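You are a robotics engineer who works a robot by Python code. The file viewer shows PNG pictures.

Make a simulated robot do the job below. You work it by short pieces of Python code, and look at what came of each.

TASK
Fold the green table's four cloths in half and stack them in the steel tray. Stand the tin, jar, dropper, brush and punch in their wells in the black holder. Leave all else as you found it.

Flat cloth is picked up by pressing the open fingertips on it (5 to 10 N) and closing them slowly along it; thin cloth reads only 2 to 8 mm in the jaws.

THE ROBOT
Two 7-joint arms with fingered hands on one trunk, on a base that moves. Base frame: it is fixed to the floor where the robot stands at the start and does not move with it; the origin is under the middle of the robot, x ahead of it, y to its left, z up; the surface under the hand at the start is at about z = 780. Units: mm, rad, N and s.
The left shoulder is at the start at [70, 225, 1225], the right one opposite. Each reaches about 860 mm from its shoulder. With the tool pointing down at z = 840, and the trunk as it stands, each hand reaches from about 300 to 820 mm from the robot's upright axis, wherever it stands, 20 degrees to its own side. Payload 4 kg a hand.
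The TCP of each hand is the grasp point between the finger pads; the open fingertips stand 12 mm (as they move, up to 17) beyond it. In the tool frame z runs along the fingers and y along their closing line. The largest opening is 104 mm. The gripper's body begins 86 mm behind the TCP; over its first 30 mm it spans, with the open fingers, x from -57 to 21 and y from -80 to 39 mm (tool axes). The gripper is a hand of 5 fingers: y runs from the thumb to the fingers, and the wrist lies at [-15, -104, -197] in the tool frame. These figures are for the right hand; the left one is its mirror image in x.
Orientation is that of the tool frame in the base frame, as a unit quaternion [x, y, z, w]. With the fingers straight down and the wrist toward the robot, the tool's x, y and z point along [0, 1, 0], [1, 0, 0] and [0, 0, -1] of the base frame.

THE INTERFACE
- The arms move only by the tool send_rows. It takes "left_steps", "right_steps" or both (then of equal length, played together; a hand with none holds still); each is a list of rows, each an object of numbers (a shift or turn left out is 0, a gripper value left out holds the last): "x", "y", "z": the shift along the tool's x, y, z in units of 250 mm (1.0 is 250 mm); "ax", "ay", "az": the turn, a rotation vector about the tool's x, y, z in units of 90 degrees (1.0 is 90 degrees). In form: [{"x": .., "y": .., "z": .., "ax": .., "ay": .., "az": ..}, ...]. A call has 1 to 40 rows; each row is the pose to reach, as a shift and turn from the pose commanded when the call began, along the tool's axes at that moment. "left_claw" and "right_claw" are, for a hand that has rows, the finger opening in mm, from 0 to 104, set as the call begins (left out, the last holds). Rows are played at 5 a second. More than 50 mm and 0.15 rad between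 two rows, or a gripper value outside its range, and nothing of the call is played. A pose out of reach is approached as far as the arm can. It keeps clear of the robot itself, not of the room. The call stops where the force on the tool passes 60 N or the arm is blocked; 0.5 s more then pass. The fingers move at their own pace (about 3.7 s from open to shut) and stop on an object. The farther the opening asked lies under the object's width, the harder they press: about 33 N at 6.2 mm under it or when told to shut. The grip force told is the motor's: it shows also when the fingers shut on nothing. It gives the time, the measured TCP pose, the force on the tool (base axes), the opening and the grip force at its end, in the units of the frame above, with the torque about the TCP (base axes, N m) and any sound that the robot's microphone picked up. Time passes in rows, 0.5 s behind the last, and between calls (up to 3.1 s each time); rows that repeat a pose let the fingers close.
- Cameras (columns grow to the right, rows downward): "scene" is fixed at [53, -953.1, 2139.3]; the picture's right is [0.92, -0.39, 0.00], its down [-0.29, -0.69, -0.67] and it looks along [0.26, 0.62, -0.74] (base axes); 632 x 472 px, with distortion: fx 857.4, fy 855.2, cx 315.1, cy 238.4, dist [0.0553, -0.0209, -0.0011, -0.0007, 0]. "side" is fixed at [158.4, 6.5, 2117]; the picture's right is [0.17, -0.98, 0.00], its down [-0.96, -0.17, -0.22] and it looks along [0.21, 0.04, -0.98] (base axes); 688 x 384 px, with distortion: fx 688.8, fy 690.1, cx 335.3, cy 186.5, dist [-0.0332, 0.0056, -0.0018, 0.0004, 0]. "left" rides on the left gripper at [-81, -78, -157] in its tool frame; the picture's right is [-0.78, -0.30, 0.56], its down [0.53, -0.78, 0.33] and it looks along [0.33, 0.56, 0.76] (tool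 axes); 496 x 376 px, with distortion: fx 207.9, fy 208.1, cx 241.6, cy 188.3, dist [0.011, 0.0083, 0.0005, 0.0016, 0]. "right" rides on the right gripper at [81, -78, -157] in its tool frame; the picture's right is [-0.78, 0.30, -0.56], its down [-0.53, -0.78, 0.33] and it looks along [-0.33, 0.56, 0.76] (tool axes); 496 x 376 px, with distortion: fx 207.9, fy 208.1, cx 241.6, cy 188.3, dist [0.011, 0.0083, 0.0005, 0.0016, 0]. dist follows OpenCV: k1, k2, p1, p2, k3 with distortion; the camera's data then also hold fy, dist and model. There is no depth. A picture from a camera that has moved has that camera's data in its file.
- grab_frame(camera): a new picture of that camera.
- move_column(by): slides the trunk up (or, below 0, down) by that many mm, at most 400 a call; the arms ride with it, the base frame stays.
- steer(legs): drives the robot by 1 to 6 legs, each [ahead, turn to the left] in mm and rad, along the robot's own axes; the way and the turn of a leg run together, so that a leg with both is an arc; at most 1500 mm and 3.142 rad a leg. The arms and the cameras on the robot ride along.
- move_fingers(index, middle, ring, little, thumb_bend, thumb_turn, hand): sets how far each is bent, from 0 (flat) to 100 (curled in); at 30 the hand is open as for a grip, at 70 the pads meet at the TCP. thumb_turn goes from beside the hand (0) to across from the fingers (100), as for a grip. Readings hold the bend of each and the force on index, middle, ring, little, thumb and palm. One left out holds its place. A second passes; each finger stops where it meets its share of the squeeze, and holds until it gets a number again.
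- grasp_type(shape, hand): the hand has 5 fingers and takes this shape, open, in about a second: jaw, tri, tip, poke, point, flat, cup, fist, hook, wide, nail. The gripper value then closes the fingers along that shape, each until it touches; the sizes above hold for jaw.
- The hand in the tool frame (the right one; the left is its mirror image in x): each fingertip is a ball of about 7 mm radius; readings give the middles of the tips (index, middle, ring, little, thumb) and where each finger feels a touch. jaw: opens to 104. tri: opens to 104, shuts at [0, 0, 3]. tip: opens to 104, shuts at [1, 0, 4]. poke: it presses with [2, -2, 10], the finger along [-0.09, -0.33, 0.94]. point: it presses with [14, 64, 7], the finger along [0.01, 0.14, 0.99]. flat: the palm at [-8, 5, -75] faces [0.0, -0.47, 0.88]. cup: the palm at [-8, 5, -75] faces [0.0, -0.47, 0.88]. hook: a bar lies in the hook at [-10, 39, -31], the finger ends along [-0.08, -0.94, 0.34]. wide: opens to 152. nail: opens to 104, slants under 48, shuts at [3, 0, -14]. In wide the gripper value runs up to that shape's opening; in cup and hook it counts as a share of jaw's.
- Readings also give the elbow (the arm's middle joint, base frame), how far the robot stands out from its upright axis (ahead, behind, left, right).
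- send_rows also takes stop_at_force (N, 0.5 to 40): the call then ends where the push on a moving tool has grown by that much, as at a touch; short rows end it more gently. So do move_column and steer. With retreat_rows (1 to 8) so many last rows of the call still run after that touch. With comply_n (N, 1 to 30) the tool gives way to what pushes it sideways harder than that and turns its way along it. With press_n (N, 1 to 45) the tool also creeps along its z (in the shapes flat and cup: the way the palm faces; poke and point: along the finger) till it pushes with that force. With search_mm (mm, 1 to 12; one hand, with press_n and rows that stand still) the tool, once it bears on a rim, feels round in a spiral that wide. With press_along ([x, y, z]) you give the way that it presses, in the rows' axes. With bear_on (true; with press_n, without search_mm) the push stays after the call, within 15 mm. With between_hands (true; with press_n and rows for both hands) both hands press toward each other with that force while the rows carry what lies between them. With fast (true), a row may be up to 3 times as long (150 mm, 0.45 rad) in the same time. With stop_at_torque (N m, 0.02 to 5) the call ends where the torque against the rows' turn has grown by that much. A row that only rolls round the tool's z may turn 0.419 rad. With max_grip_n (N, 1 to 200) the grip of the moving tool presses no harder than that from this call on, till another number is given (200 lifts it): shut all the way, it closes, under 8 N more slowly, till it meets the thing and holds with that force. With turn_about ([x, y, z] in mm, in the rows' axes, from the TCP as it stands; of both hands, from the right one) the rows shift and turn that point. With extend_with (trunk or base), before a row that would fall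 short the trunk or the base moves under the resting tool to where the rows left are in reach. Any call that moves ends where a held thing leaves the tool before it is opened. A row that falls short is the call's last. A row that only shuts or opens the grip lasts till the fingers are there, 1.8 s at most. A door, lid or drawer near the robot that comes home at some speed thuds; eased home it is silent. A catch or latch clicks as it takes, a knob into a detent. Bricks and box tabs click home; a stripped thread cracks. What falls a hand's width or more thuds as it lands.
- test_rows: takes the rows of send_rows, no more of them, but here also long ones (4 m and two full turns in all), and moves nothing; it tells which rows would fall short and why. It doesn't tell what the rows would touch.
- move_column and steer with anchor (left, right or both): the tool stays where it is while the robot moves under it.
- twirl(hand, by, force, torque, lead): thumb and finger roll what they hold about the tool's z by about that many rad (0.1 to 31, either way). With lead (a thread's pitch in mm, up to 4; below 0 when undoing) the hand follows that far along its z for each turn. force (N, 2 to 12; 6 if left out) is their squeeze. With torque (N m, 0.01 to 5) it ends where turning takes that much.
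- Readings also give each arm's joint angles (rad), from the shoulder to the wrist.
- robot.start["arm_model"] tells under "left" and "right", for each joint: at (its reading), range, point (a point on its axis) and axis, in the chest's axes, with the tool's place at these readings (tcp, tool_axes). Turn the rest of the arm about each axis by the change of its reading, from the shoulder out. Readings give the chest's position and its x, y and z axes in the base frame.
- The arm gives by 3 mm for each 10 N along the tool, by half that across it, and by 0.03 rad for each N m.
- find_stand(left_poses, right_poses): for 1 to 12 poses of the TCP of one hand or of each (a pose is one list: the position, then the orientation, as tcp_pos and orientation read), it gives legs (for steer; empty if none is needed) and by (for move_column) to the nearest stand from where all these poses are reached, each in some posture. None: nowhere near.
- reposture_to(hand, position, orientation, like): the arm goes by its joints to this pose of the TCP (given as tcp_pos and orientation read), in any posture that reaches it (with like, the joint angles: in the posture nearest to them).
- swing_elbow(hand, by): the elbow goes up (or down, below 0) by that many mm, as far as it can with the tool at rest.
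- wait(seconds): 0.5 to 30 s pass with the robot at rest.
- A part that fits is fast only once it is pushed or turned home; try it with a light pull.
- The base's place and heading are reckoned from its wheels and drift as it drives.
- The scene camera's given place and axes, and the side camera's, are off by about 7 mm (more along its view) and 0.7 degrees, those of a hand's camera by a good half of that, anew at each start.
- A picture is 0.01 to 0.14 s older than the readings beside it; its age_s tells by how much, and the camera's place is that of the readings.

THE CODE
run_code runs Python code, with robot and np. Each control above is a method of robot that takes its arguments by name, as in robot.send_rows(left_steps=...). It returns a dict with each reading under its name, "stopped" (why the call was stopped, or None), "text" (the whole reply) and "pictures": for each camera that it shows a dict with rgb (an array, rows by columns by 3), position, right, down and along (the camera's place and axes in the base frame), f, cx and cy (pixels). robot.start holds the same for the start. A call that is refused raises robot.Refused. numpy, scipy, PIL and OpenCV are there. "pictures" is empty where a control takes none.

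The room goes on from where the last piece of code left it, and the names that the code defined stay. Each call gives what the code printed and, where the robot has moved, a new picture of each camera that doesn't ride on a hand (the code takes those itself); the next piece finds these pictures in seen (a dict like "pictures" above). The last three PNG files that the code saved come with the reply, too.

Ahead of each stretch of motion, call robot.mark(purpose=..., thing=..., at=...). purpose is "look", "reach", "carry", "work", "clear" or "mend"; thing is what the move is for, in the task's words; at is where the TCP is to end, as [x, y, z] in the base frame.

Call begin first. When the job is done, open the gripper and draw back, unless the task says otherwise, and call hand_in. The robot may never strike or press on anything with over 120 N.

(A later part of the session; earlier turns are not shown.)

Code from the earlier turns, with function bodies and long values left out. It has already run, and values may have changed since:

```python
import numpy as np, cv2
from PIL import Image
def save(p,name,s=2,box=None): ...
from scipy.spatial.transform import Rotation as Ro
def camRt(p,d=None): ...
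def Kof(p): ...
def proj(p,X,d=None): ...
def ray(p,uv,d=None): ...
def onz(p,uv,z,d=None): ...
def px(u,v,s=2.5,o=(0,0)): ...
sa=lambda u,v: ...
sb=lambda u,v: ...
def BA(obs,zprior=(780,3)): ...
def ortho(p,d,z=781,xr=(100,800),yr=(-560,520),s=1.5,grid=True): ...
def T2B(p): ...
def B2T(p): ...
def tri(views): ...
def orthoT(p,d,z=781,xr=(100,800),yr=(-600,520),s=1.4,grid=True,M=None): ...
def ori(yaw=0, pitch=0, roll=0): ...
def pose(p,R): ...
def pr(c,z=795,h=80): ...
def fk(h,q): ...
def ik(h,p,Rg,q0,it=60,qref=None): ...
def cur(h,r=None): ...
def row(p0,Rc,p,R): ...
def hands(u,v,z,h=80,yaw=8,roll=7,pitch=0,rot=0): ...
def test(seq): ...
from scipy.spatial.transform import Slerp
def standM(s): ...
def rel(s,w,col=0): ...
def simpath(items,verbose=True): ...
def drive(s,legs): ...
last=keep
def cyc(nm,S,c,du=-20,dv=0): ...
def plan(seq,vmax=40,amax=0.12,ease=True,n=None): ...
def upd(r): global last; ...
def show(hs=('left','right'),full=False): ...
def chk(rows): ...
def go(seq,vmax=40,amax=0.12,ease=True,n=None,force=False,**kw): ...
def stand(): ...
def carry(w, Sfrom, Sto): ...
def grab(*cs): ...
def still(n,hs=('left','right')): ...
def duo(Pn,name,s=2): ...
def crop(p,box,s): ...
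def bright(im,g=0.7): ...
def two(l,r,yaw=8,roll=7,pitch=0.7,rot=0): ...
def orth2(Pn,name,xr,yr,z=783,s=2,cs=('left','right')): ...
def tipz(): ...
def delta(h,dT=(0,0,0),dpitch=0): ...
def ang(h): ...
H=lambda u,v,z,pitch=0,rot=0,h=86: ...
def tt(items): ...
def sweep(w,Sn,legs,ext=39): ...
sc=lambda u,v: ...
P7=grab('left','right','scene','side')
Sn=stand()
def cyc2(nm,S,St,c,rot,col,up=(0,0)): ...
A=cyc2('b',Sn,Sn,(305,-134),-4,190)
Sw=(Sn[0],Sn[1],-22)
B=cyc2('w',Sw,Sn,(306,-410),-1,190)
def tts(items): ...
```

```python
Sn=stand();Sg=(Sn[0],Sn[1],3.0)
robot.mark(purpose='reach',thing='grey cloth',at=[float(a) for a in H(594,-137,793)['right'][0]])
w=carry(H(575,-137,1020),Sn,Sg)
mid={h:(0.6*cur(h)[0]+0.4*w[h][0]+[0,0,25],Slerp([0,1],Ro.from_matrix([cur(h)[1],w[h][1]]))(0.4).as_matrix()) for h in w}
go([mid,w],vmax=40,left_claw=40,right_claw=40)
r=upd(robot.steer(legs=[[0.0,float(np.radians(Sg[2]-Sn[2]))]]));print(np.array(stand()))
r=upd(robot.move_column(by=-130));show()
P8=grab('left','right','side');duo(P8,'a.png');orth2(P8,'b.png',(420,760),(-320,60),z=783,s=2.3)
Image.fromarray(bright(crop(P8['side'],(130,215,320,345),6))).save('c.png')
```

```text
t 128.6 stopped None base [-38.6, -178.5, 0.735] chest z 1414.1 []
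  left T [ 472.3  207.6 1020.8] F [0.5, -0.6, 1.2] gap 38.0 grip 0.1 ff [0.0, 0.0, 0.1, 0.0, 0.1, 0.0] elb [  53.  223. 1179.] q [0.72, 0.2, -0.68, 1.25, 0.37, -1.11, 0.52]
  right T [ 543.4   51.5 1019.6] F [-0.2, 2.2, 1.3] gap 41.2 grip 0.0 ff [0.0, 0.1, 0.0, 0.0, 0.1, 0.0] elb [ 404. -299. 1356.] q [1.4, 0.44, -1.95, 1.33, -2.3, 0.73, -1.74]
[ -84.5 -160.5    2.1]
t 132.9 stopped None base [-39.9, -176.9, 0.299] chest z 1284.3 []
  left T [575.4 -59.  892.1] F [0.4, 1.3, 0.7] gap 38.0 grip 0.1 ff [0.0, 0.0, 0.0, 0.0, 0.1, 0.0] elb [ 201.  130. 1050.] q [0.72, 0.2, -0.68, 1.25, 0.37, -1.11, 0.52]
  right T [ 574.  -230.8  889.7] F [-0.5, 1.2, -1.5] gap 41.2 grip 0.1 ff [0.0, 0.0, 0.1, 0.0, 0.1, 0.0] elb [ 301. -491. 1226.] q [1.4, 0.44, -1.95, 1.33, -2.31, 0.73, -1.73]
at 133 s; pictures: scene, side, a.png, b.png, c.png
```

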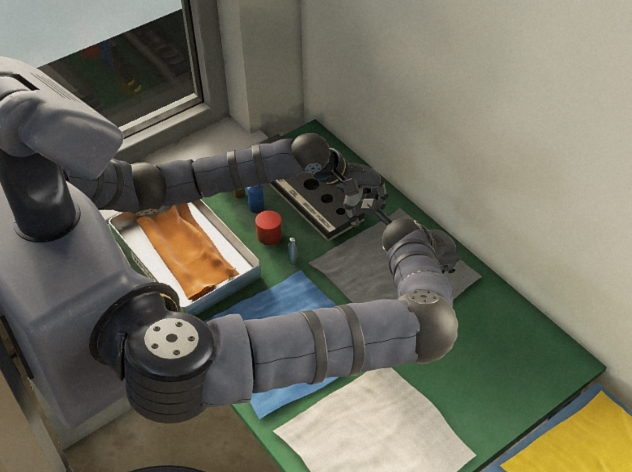

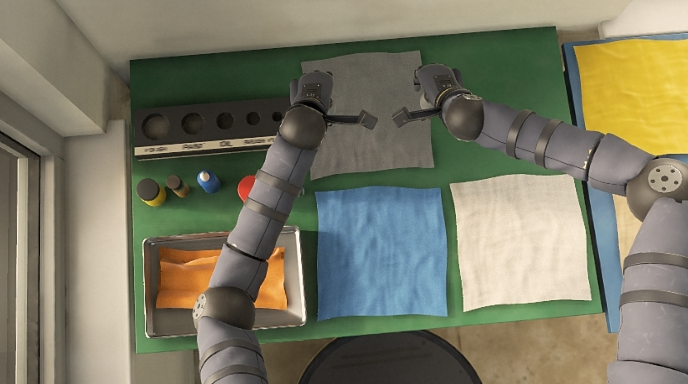

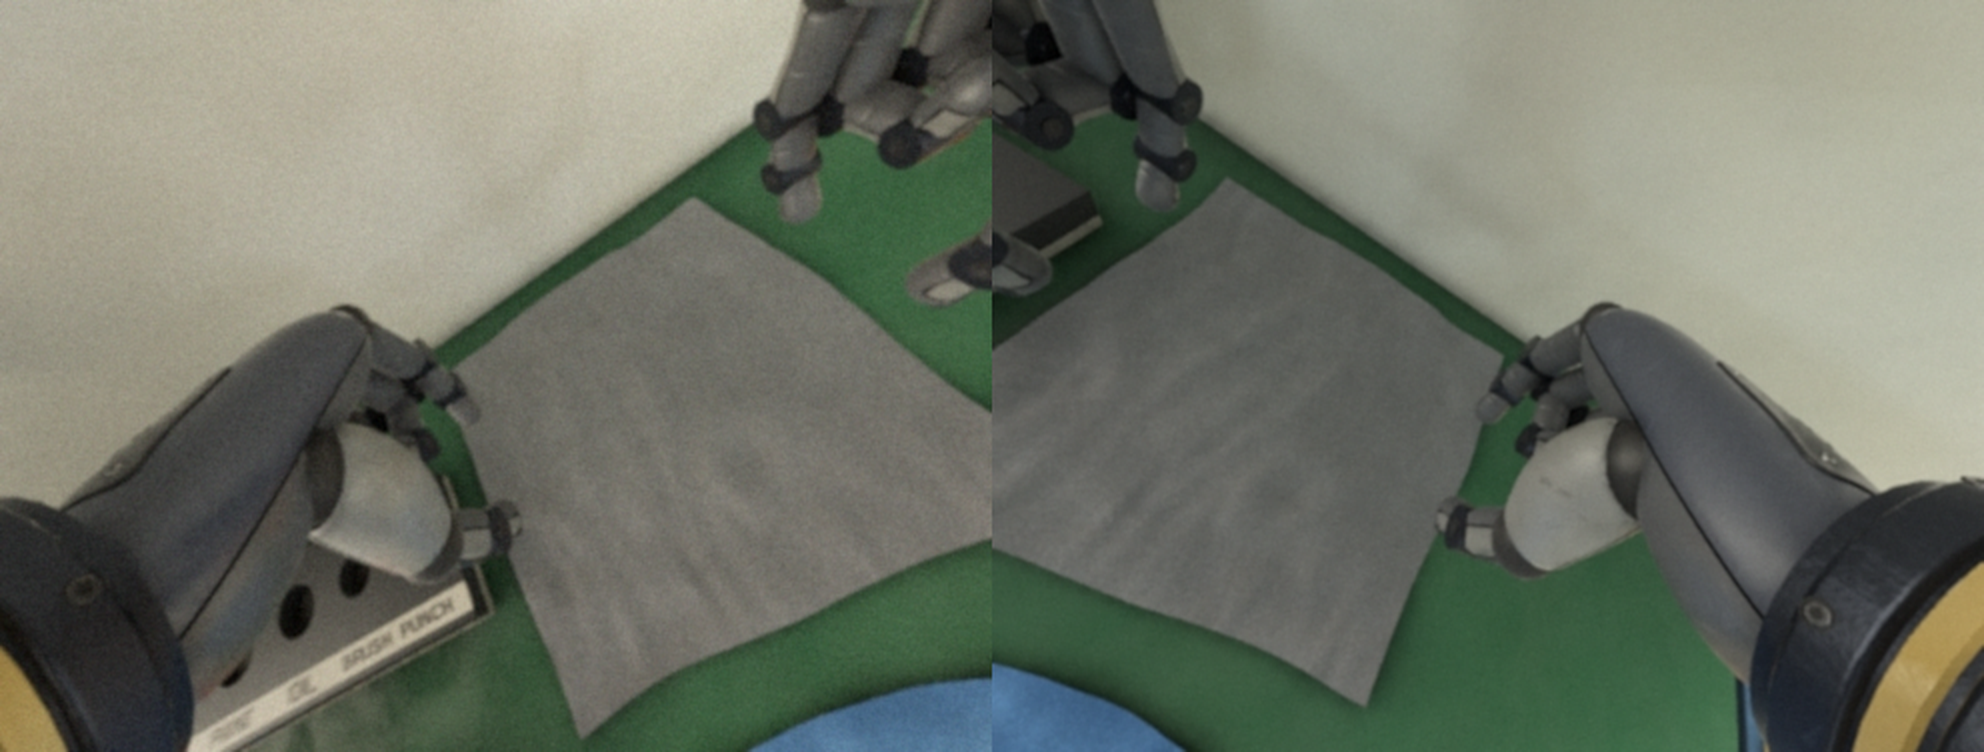

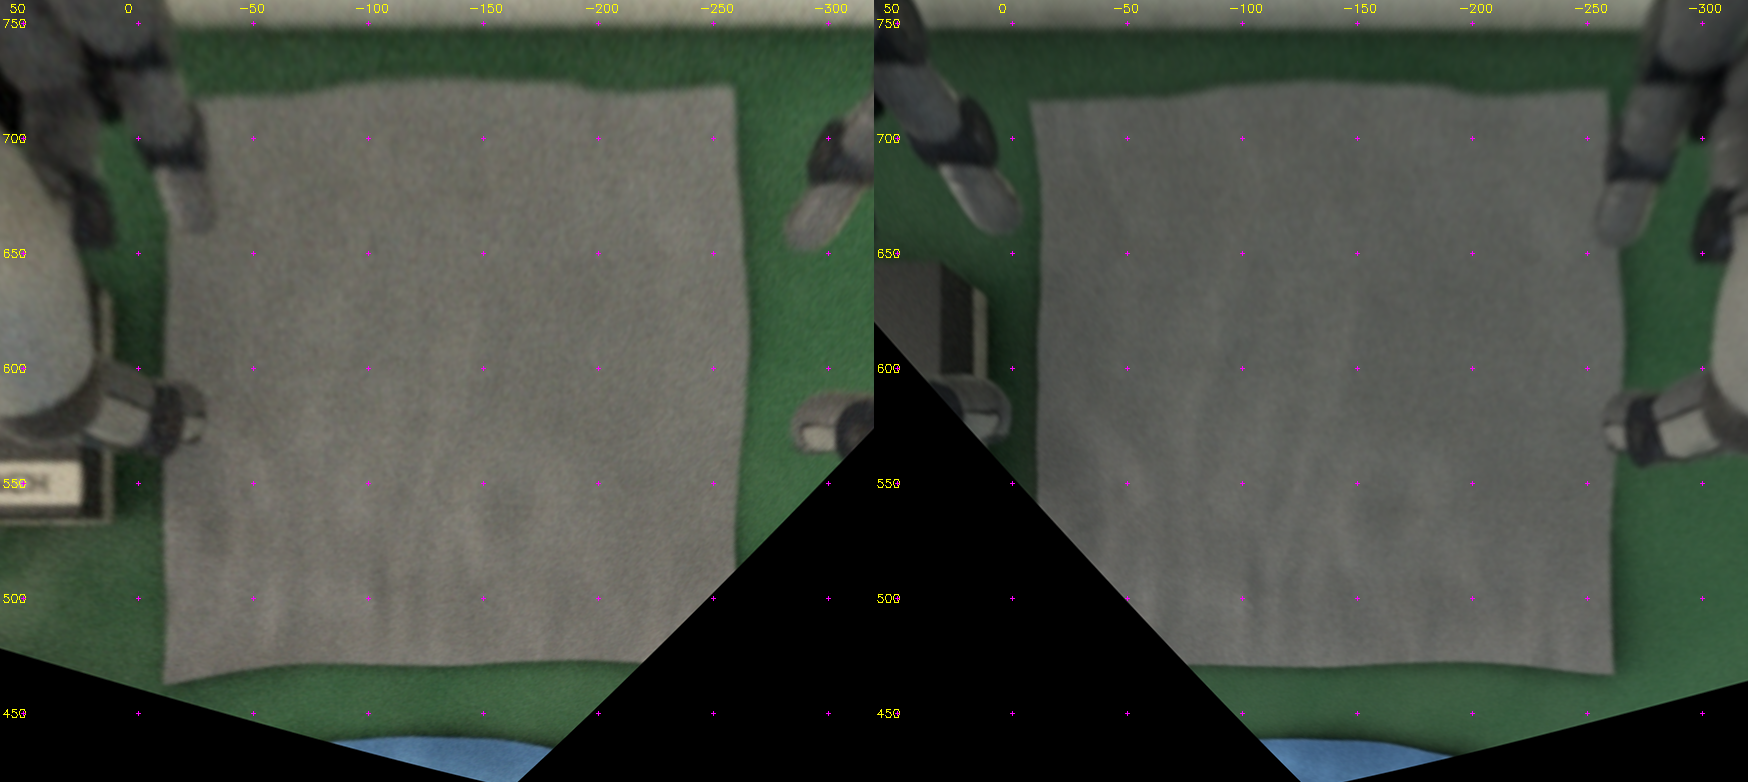

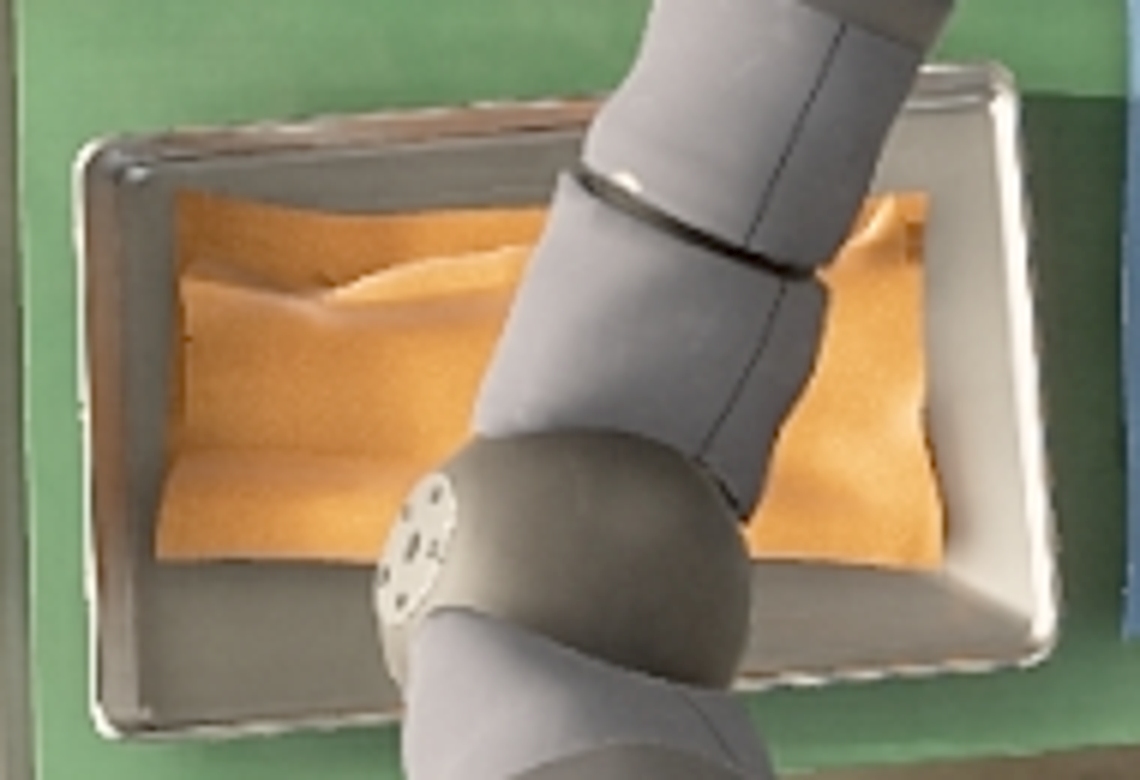

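```python
Image.fromarray(bright(crop(seen['scene'],(110,180,270,320),9),0.8)).save('c.png')
c=(594.7,-138);rot=0.8
go([H(c[0]-2,c[1],835,pitch=0.3,rot=rot),H(*c,797,pitch=0.3,rot=rot)],vmax=22)
print(ang('left'),ang('right'))
w={h:delta(h,(0,0,0),0.3-ang(h)[1]) for h in ['left','right']}
go([w],n=7,ease=False,press_n=10);show(full=True);tipz();print(ang('left'),ang('right'))
P8=grab('left','right');orth2(P8,'b.png',(420,760),(-320,60),z=783,s=2.3)
```

```text
t 134.8 stopped None base [-39.9, -176.9, 0.299] chest z 1284.3 []
  left T [593.8 -52.  795.7] F [0.3, -0.1, 1.4] gap 38.0 grip 0.1 ff [0.0, 0.1, 0.0, 0.0, 0.0, 0.0] elb [ 205.   98. 1047.] q [0.72, 0.1, -0.69, 0.87, 0.33, -0.8, 0.47]
  right T [ 595.9 -224.1  795.9] F [-1.3, 0.4, -0.2] gap 41.2 grip 0.0 ff [0.0, 0.1, 0.0, 0.1, 0.0, 0.0] elb [ 298. -437. 1164.] q [1.21, 0.26, -1.97, 0.93, -2.31, 0.51, -1.82]
[-2.36, 0.23, -6.71] [3.77, 0.15, 6.88]
t 136.9 stopped None base [-39.9, -176.9, 0.299] chest z 1284.4 []
  left T [594.  -53.8 791.7] F [-1.5, 1.2, 10.1] gap 40.9 grip 0.0 ff [0.0, 0.0, 0.0, 0.0, 0.0, 0.0] elb [ 206.   94. 1049.] q [0.73, 0.09, -0.69, 0.83, 0.34, -0.78, 0.46]
  right T [ 597.3 -222.4  792.6] F [2.8, -0.5, 7.3] gap 41.2 grip 0.1 ff [0.0, 0.0, 0.0, 0.1, 0.1, 0.1] elb [ 297. -431. 1159.] q [1.2, 0.25, -1.97, 0.9, -2.3, 0.49, -1.84]
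t 136.9 stopped None base [-39.9, -176.9, 0.299] chest z 1284.4 []
  left T [594.  -53.8 791.7] F [-1.5, 1.2, 10.1] gap 40.9 grip 0.0 ff [0.0, 0.0, 0.0, 0.0, 0.0, 0.0] elb [ 206.   94. 1049.] q [0.73, 0.09, -0.69, 0.83, 0.34, -0.78, 0.46]
    tips [[0.1, 27.6, 3.6], [9.4, -3.5, -46.8], [25.3, -6.8, -55.2], [37.1, -7.1, -62.1], [1.6, -29.1, 3.0]]
  right T [ 597.3 -222.4  792.6] F [2.8, -0.5, 7.3] gap 41.2 grip 0.1 ff [0.0, 0.0, 0.0, 0.1, 0.1, 0.1] elb [ 297. -431. 1159.] q [1.2, 0.25, -1.97, 0.9, -2.3, 0.49, -1.84]
    tips [[-0.2, 28.7, 3.7], [-8.1, -4.0, -47.6], [-24.8, -6.5, -55.0], [-36.5, -8.6, -62.0], [-0.2, -25.9, 3.9]]
    left index [621.6 -55.3 788.3] thumb [565.  -51.3 788.4]
    right index [ 626.  -220.3  789.2] thumb [ 571.5 -223.9  788.4]
[-2.42, 0.31, -6.81] [3.84, 0.57, 6.89]
at 137 s; pictures: scene, side, c.png, b.png
```

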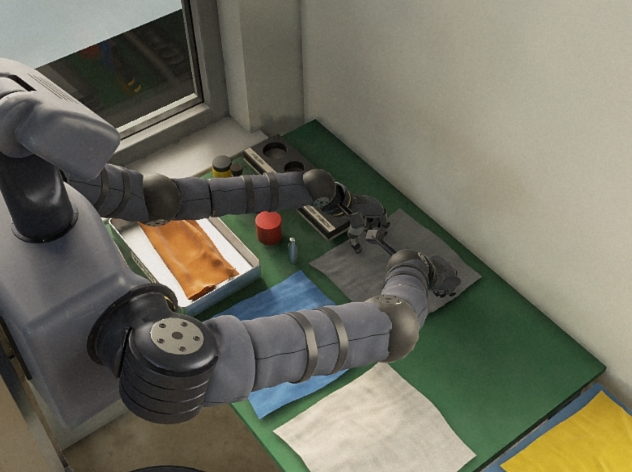

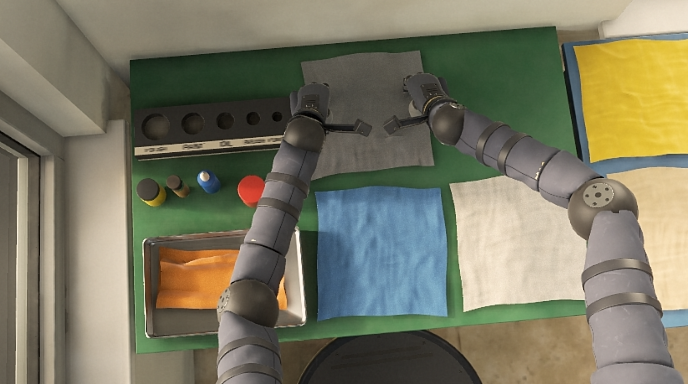

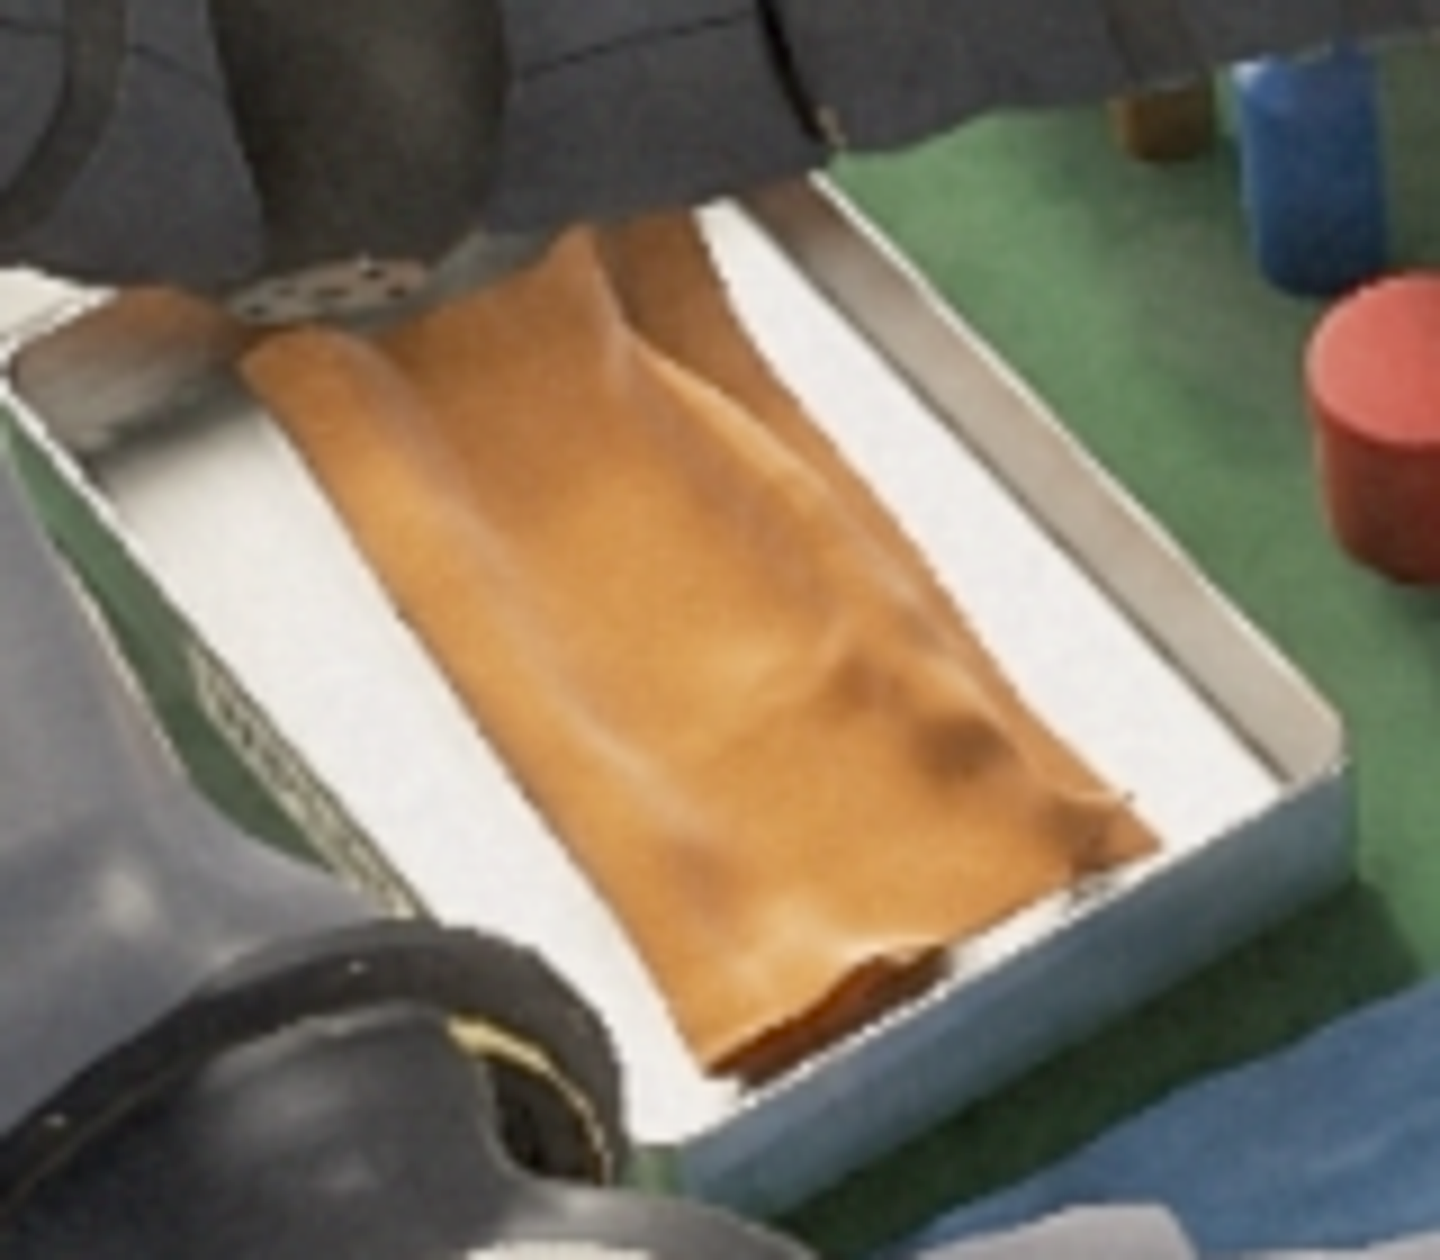

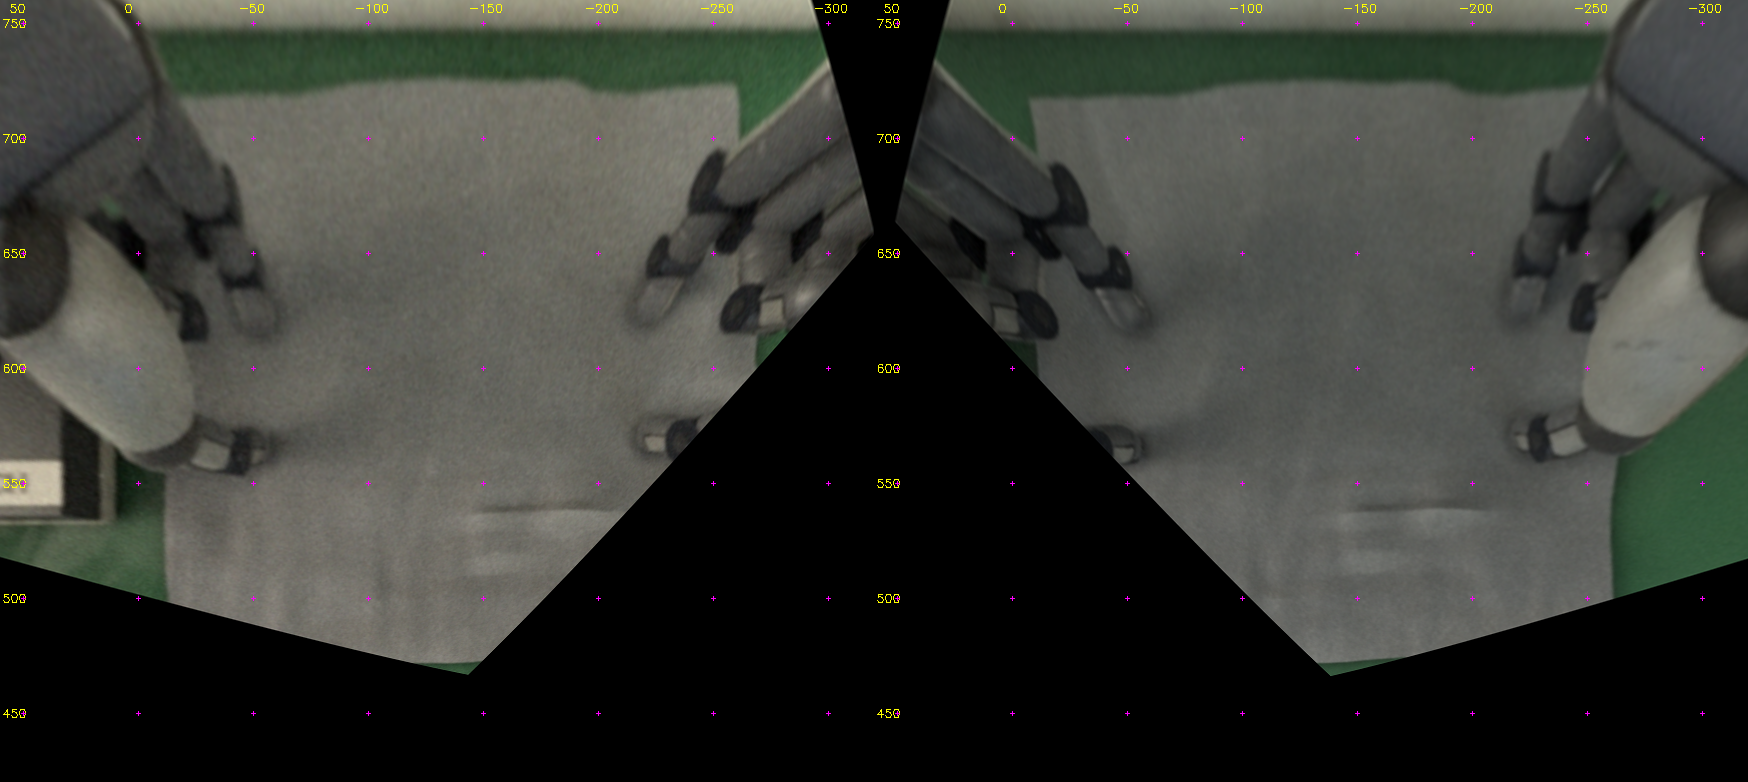

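```python
robot.mark(purpose='work',thing='grey cloth',at=[float(a) for a in T2B([581,-222,792])])
w=dict(left=delta('left',(-17,0,0),-0.2),right=delta('right',(-16,-1,0),-0.5))
go([w],n=7,ease=False,press_n=10,left_claw=12,right_claw=12,max_grip_n=7);show(full=True);tipz();print(ang('left'),ang('right'))
P8=grab('left','right');orth2(P8,'b.png',(420,760),(-320,60),z=783,s=2.3)
Image.fromarray(bright(np.hstack([crop(P8['right'],(0,50,150,200),6),crop(P8['left'],(346,50,496,200),6)]))).save('c.png')
```

```text
t 138.3 stopped stopped in row 5 (right hand): the held thing left the tool; the commanded pose is now the measured one base [-39.8, -176.8, 0.299] chest z 1284.1 []
  left T [586.2 -54.  790. ] F [0.2, 0.5, 0.7] gap 14.9 grip 6.9 ff [0.0, 0.0, 0.2, 0.0, 0.0, 0.0] elb [ 199.  100. 1041.] q [0.7, 0.1, -0.69, 0.9, 0.31, -0.8, 0.48]
  right T [ 587.4 -221.8  791.9] F [-1.0, -0.1, 0.7] gap 12.9 grip 7.4 ff [0.0, 0.0, 0.0, 0.1, 0.0, 0.0] elb [ 296. -441. 1161.] q [1.2, 0.28, -1.96, 0.97, -2.37, 0.53, -1.77]
t 138.3 stopped stopped in row 5 (right hand): the held thing left the tool; the commanded pose is now the measured one base [-39.8, -176.8, 0.299] chest z 1284.1 []
  left T [586.2 -54.  790. ] F [0.2, 0.5, 0.7] gap 14.9 grip 6.9 ff [0.0, 0.0, 0.2, 0.0, 0.0, 0.0] elb [ 199.  100. 1041.] q [0.7, 0.1, -0.69, 0.9, 0.31, -0.8, 0.48]
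    tips [[-2.5, 4.0, 1.1], [8.6, -5.0, -52.5], [25.0, -6.9, -60.2], [36.1, -6.7, -66.4], [-1.1, -9.0, 0.4]]
  right T [ 587.4 -221.8  791.9] F [-1.0, -0.1, 0.7] gap 12.9 grip 7.4 ff [0.0, 0.0, 0.0, 0.1, 0.0, 0.0] elb [ 296. -441. 1161.] q [1.2, 0.28, -1.96, 0.97, -2.37, 0.53, -1.77]
    tips [[1.4, 7.0, 2.4], [-9.0, -3.3, -49.1], [-24.4, -6.8, -57.3], [-36.3, -6.4, -64.1], [0.1, -10.6, 2.7]]
    left index [590.1 -56.7 789.2] thumb [577.2 -54.7 789.7]
    right index [ 594.3 -219.7  789.7] thumb [ 576.8 -222.1  789.2]
[-2.28, 0.07, -6.7] [3.87, 0.16, 6.88]
at 139 s; pictures: scene, side, b.png, c.png
```

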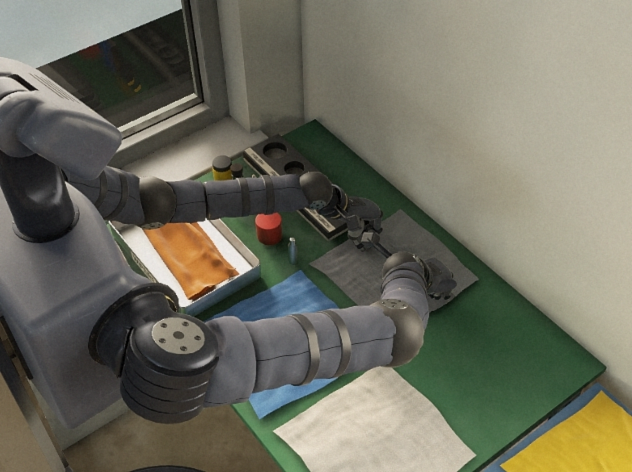

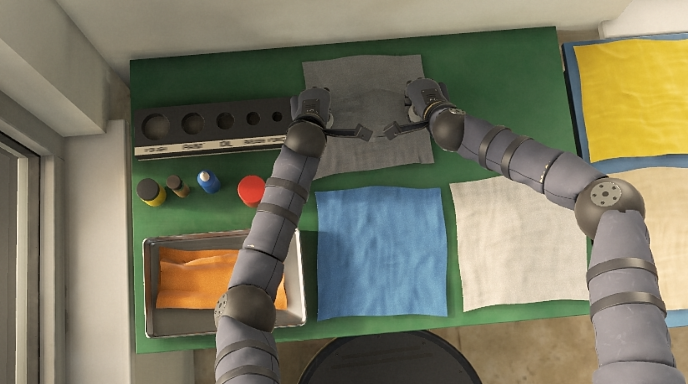

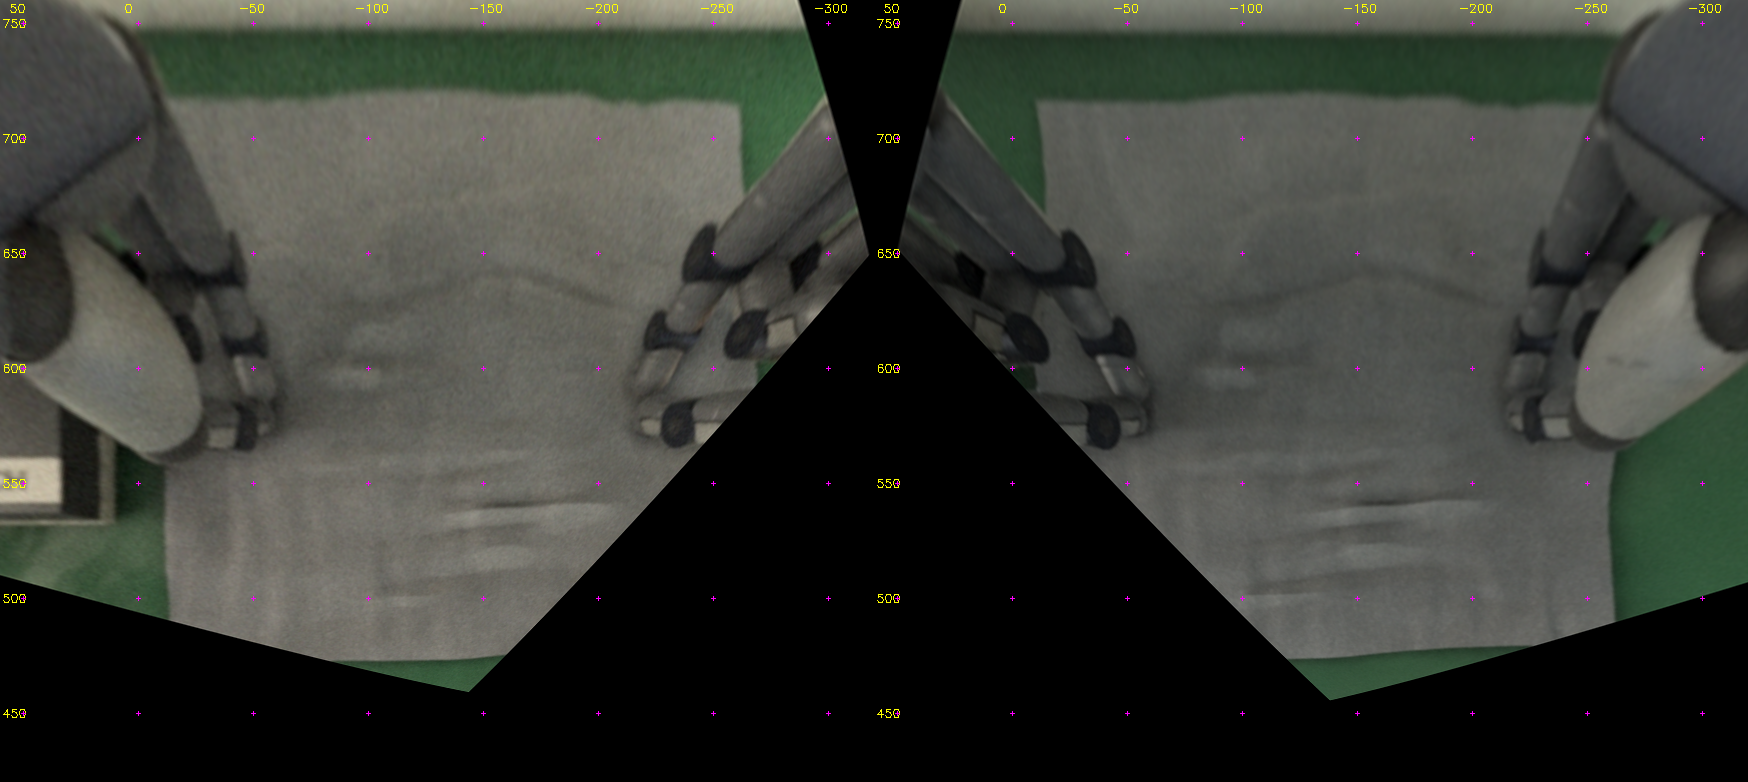

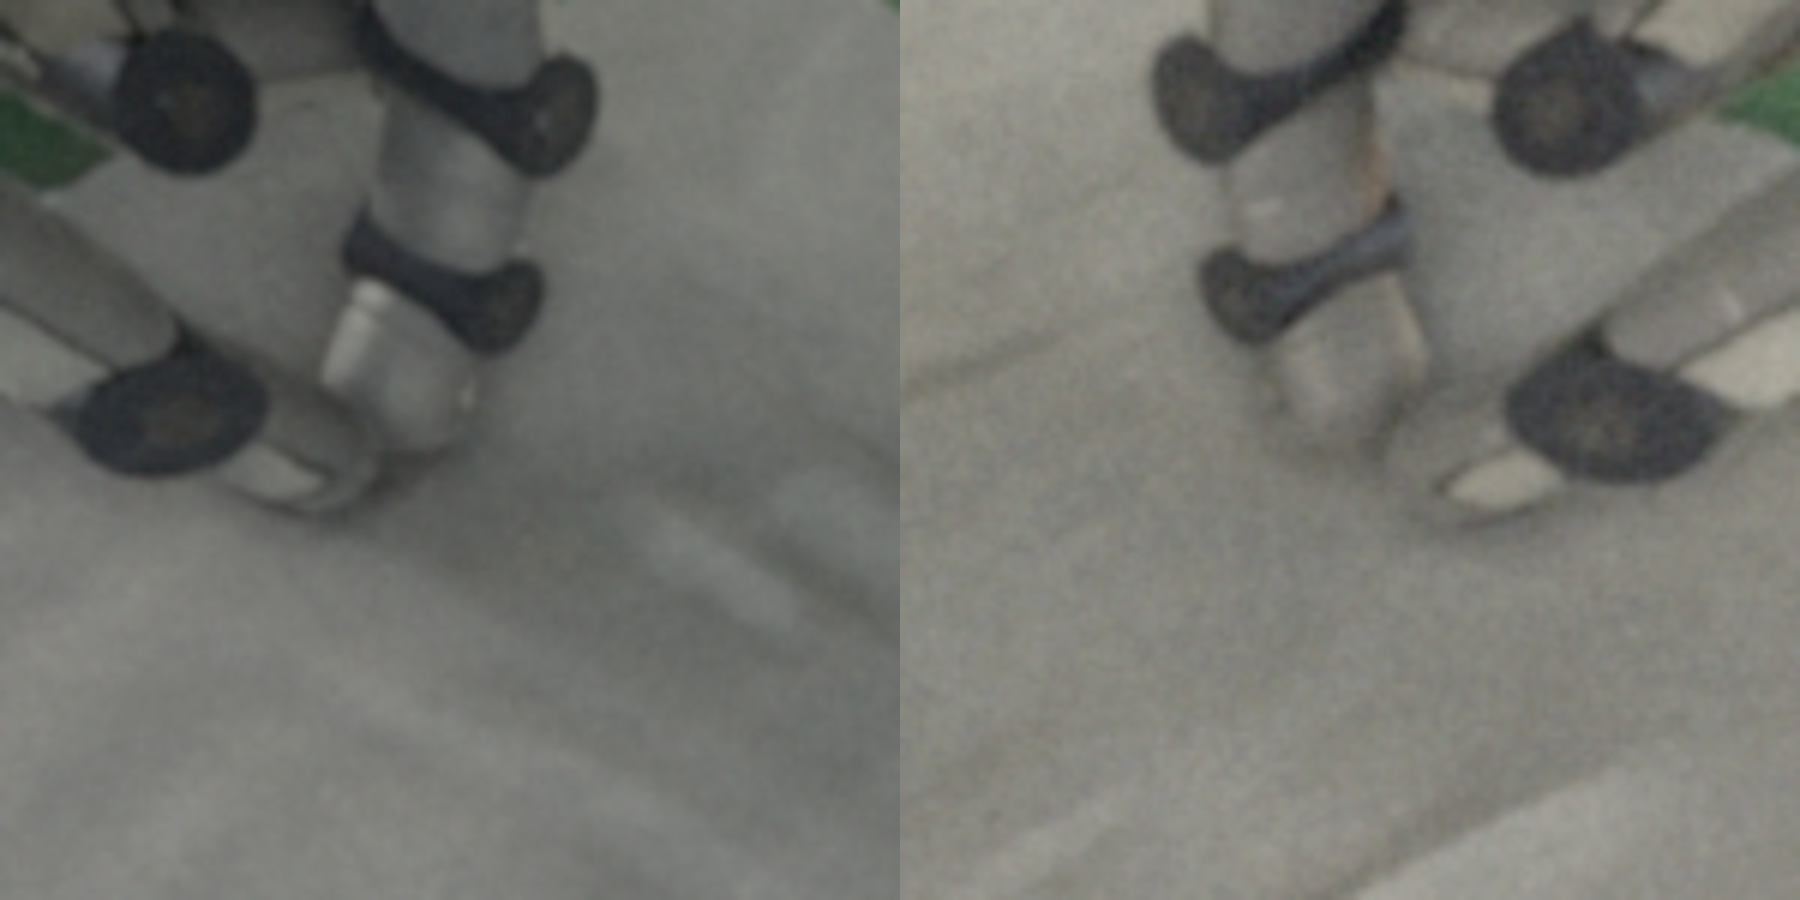

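```python
robot.mark(purpose='mend',thing='grey cloth',at=[float(a) for a in T2B([595,-222,792])])
c=(595,-138)
go([H(587,-138,800,pitch=0.1,rot=rot)],n=2,ease=False)
go([H(594,-138,801,pitch=0.1,rot=rot),H(*c,796,pitch=0.1,rot=rot)],n=7,left_claw=76,right_claw=76)
w={h:delta(h,(0,0,0),0.1-ang(h)[1]) for h in ['left','right']}
go([w],n=7,ease=False,press_n=9);tipz();print(ang('left'),ang('right'))
P8=grab('left','right');orth2(P8,'a.png',(420,760),(-320,60),z=783,s=2.3)
robot.mark(purpose='work',thing='grey cloth',at=[float(a) for a in T2B([565,-222,792])])
w=dict(left=delta('left',(-12,0,0)),right=delta('right',(-12,-1,0)))
go([w],n=4,ease=False,press_n=9,left_claw=52,right_claw=52,max_grip_n=5);show(full=True);tipz();print(ang('left'),ang('right'))
P8=grab('left','right');orth2(P8,'b.png',(420,760),(-320,60),z=783,s=2.3);duo(P8,'c.png')
```

```text
t 140.1 stopped None base [-39.9, -176.9, 0.299] chest z 1284.3 []
  left T [585.3 -51.6 799.1] F [-0.2, -0.2, 0.7] gap 11.9 grip 0.0 ff [0.0, 0.0, 0.0, 0.0, 0.1, 0.1] elb [ 197.  104. 1041.] q [0.69, 0.12, -0.68, 0.94, 0.33, -0.84, 0.48]
  right T [ 588.  -224.6  798.2] F [0.5, 0.2, 1.2] gap 11.2 grip 0.1 ff [0.0, 0.0, 0.0, 0.1, 0.1, 0.0] elb [ 297. -445. 1165.] q [1.22, 0.29, -1.96, 0.99, -2.36, 0.53, -1.78]
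t 142.4 stopped None base [-39.9, -176.9, 0.299] chest z 1284.3 []
  left T [593.3 -51.9 796. ] F [1.2, -0.2, 0.7] gap 74.9 grip 0.0 ff [0.0, 0.0, 0.1, 0.0, 0.1, 0.0] elb [ 204.   99. 1046.] q [0.72, 0.1, -0.68, 0.87, 0.33, -0.8, 0.47]
  right T [ 596.8 -224.   795.7] F [0.4, 1.0, 0.8] gap 76.9 grip 0.0 ff [0.1, 0.0, 0.0, 0.0, 0.0, 0.1] elb [ 298. -436. 1163.] q [1.21, 0.26, -1.96, 0.93, -2.3, 0.51, -1.83]
t 144.3 stopped None base [-39.9, -176.9, 0.299] chest z 1284.4 []
  left T [593.7 -53.7 790.9] F [0.6, 3.4, 8.6] gap 77.9 grip 0.1 ff [0.1, 0.1, 0.1, 0.0, 0.0, 0.0] elb [ 207.   92. 1049.] q [0.73, 0.08, -0.68, 0.82, 0.34, -0.78, 0.45]
  right T [ 596.3 -223.6  791.8] F [-0.1, -1.6, 8.4] gap 78.2 grip 0.4 ff [0.1, 0.0, 0.0, 0.0, 0.7, 0.1] elb [ 297. -432. 1160.] q [1.2, 0.25, -1.97, 0.89, -2.28, 0.49, -1.85]
    left index [639.4 -56.3 787.1] thumb [547.2 -50.5 787.6]
    right index [ 641.1 -220.   787.8] thumb [ 550.6 -226.5  789. ]
[-2.44, -0.01, -6.77] [3.78, 0.09, 6.97]
t 145.6 stopped None base [-39.9, -176.9, 0.299] chest z 1284.4 []
  left T [581.3 -54.3 791.4] F [-1.9, 1.0, 11.0] gap 50.5 grip 4.0 ff [0.0, 0.1, 0.1, 0.0, 0.0, 0.0] elb [ 196.  101. 1039.] q [0.69, 0.11, -0.68, 0.91, 0.31, -0.81, 0.48]
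  right T [ 585.2 -223.8  792.7] F [1.9, 0.6, 8.1] gap 59.1 grip 4.2 ff [0.0, 0.0, 0.1, 0.0, 2.8, 0.0] elb [ 295. -442. 1161.] q [1.2, 0.28, -1.96, 0.97, -2.36, 0.52, -1.78]
t 145.6 stopped None base [-39.9, -176.9, 0.299] chest z 1284.4 []
  left T [581.3 -54.3 791.4] F [-1.9, 1.0, 11.0] gap 50.5 grip 4.0 ff [0.0, 0.1, 0.1, 0.0, 0.0, 0.0] elb [ 196.  101. 1039.] q [0.69, 0.11, -0.68, 0.91, 0.31, -0.81, 0.48]
    tips [[0.6, 27.8, 3.5], [8.6, -3.4, -54.0], [25.2, -6.9, -60.7], [35.6, -7.9, -67.4], [1.6, -36.4, 3.5]]
  right T [ 585.2 -223.8  792.7] F [1.9, 0.6, 8.1] gap 59.1 grip 4.2 ff [0.0, 0.0, 0.1, 0.0, 2.8, 0.0] elb [ 295. -442. 1161.] q [1.2, 0.28, -1.96, 0.97, -2.36, 0.52, -1.78]
    tips [[-0.5, 35.5, 4.0], [-9.5, -4.0, -55.9], [-24.2, -7.1, -62.8], [-36.3, -6.3, -68.9], [-1.0, -36.3, 2.5]]
    left index [609.1 -55.3 787.9] thumb [545.  -51.6 787.7]
    right index [ 620.6 -221.4  788.8] thumb [ 549.  -226.9  790. ]
[-2.37, 0.07, -6.69] [3.86, 0.19, 7.04]
at 146 s; pictures: scene, side, a.png, b.png, c.png
```

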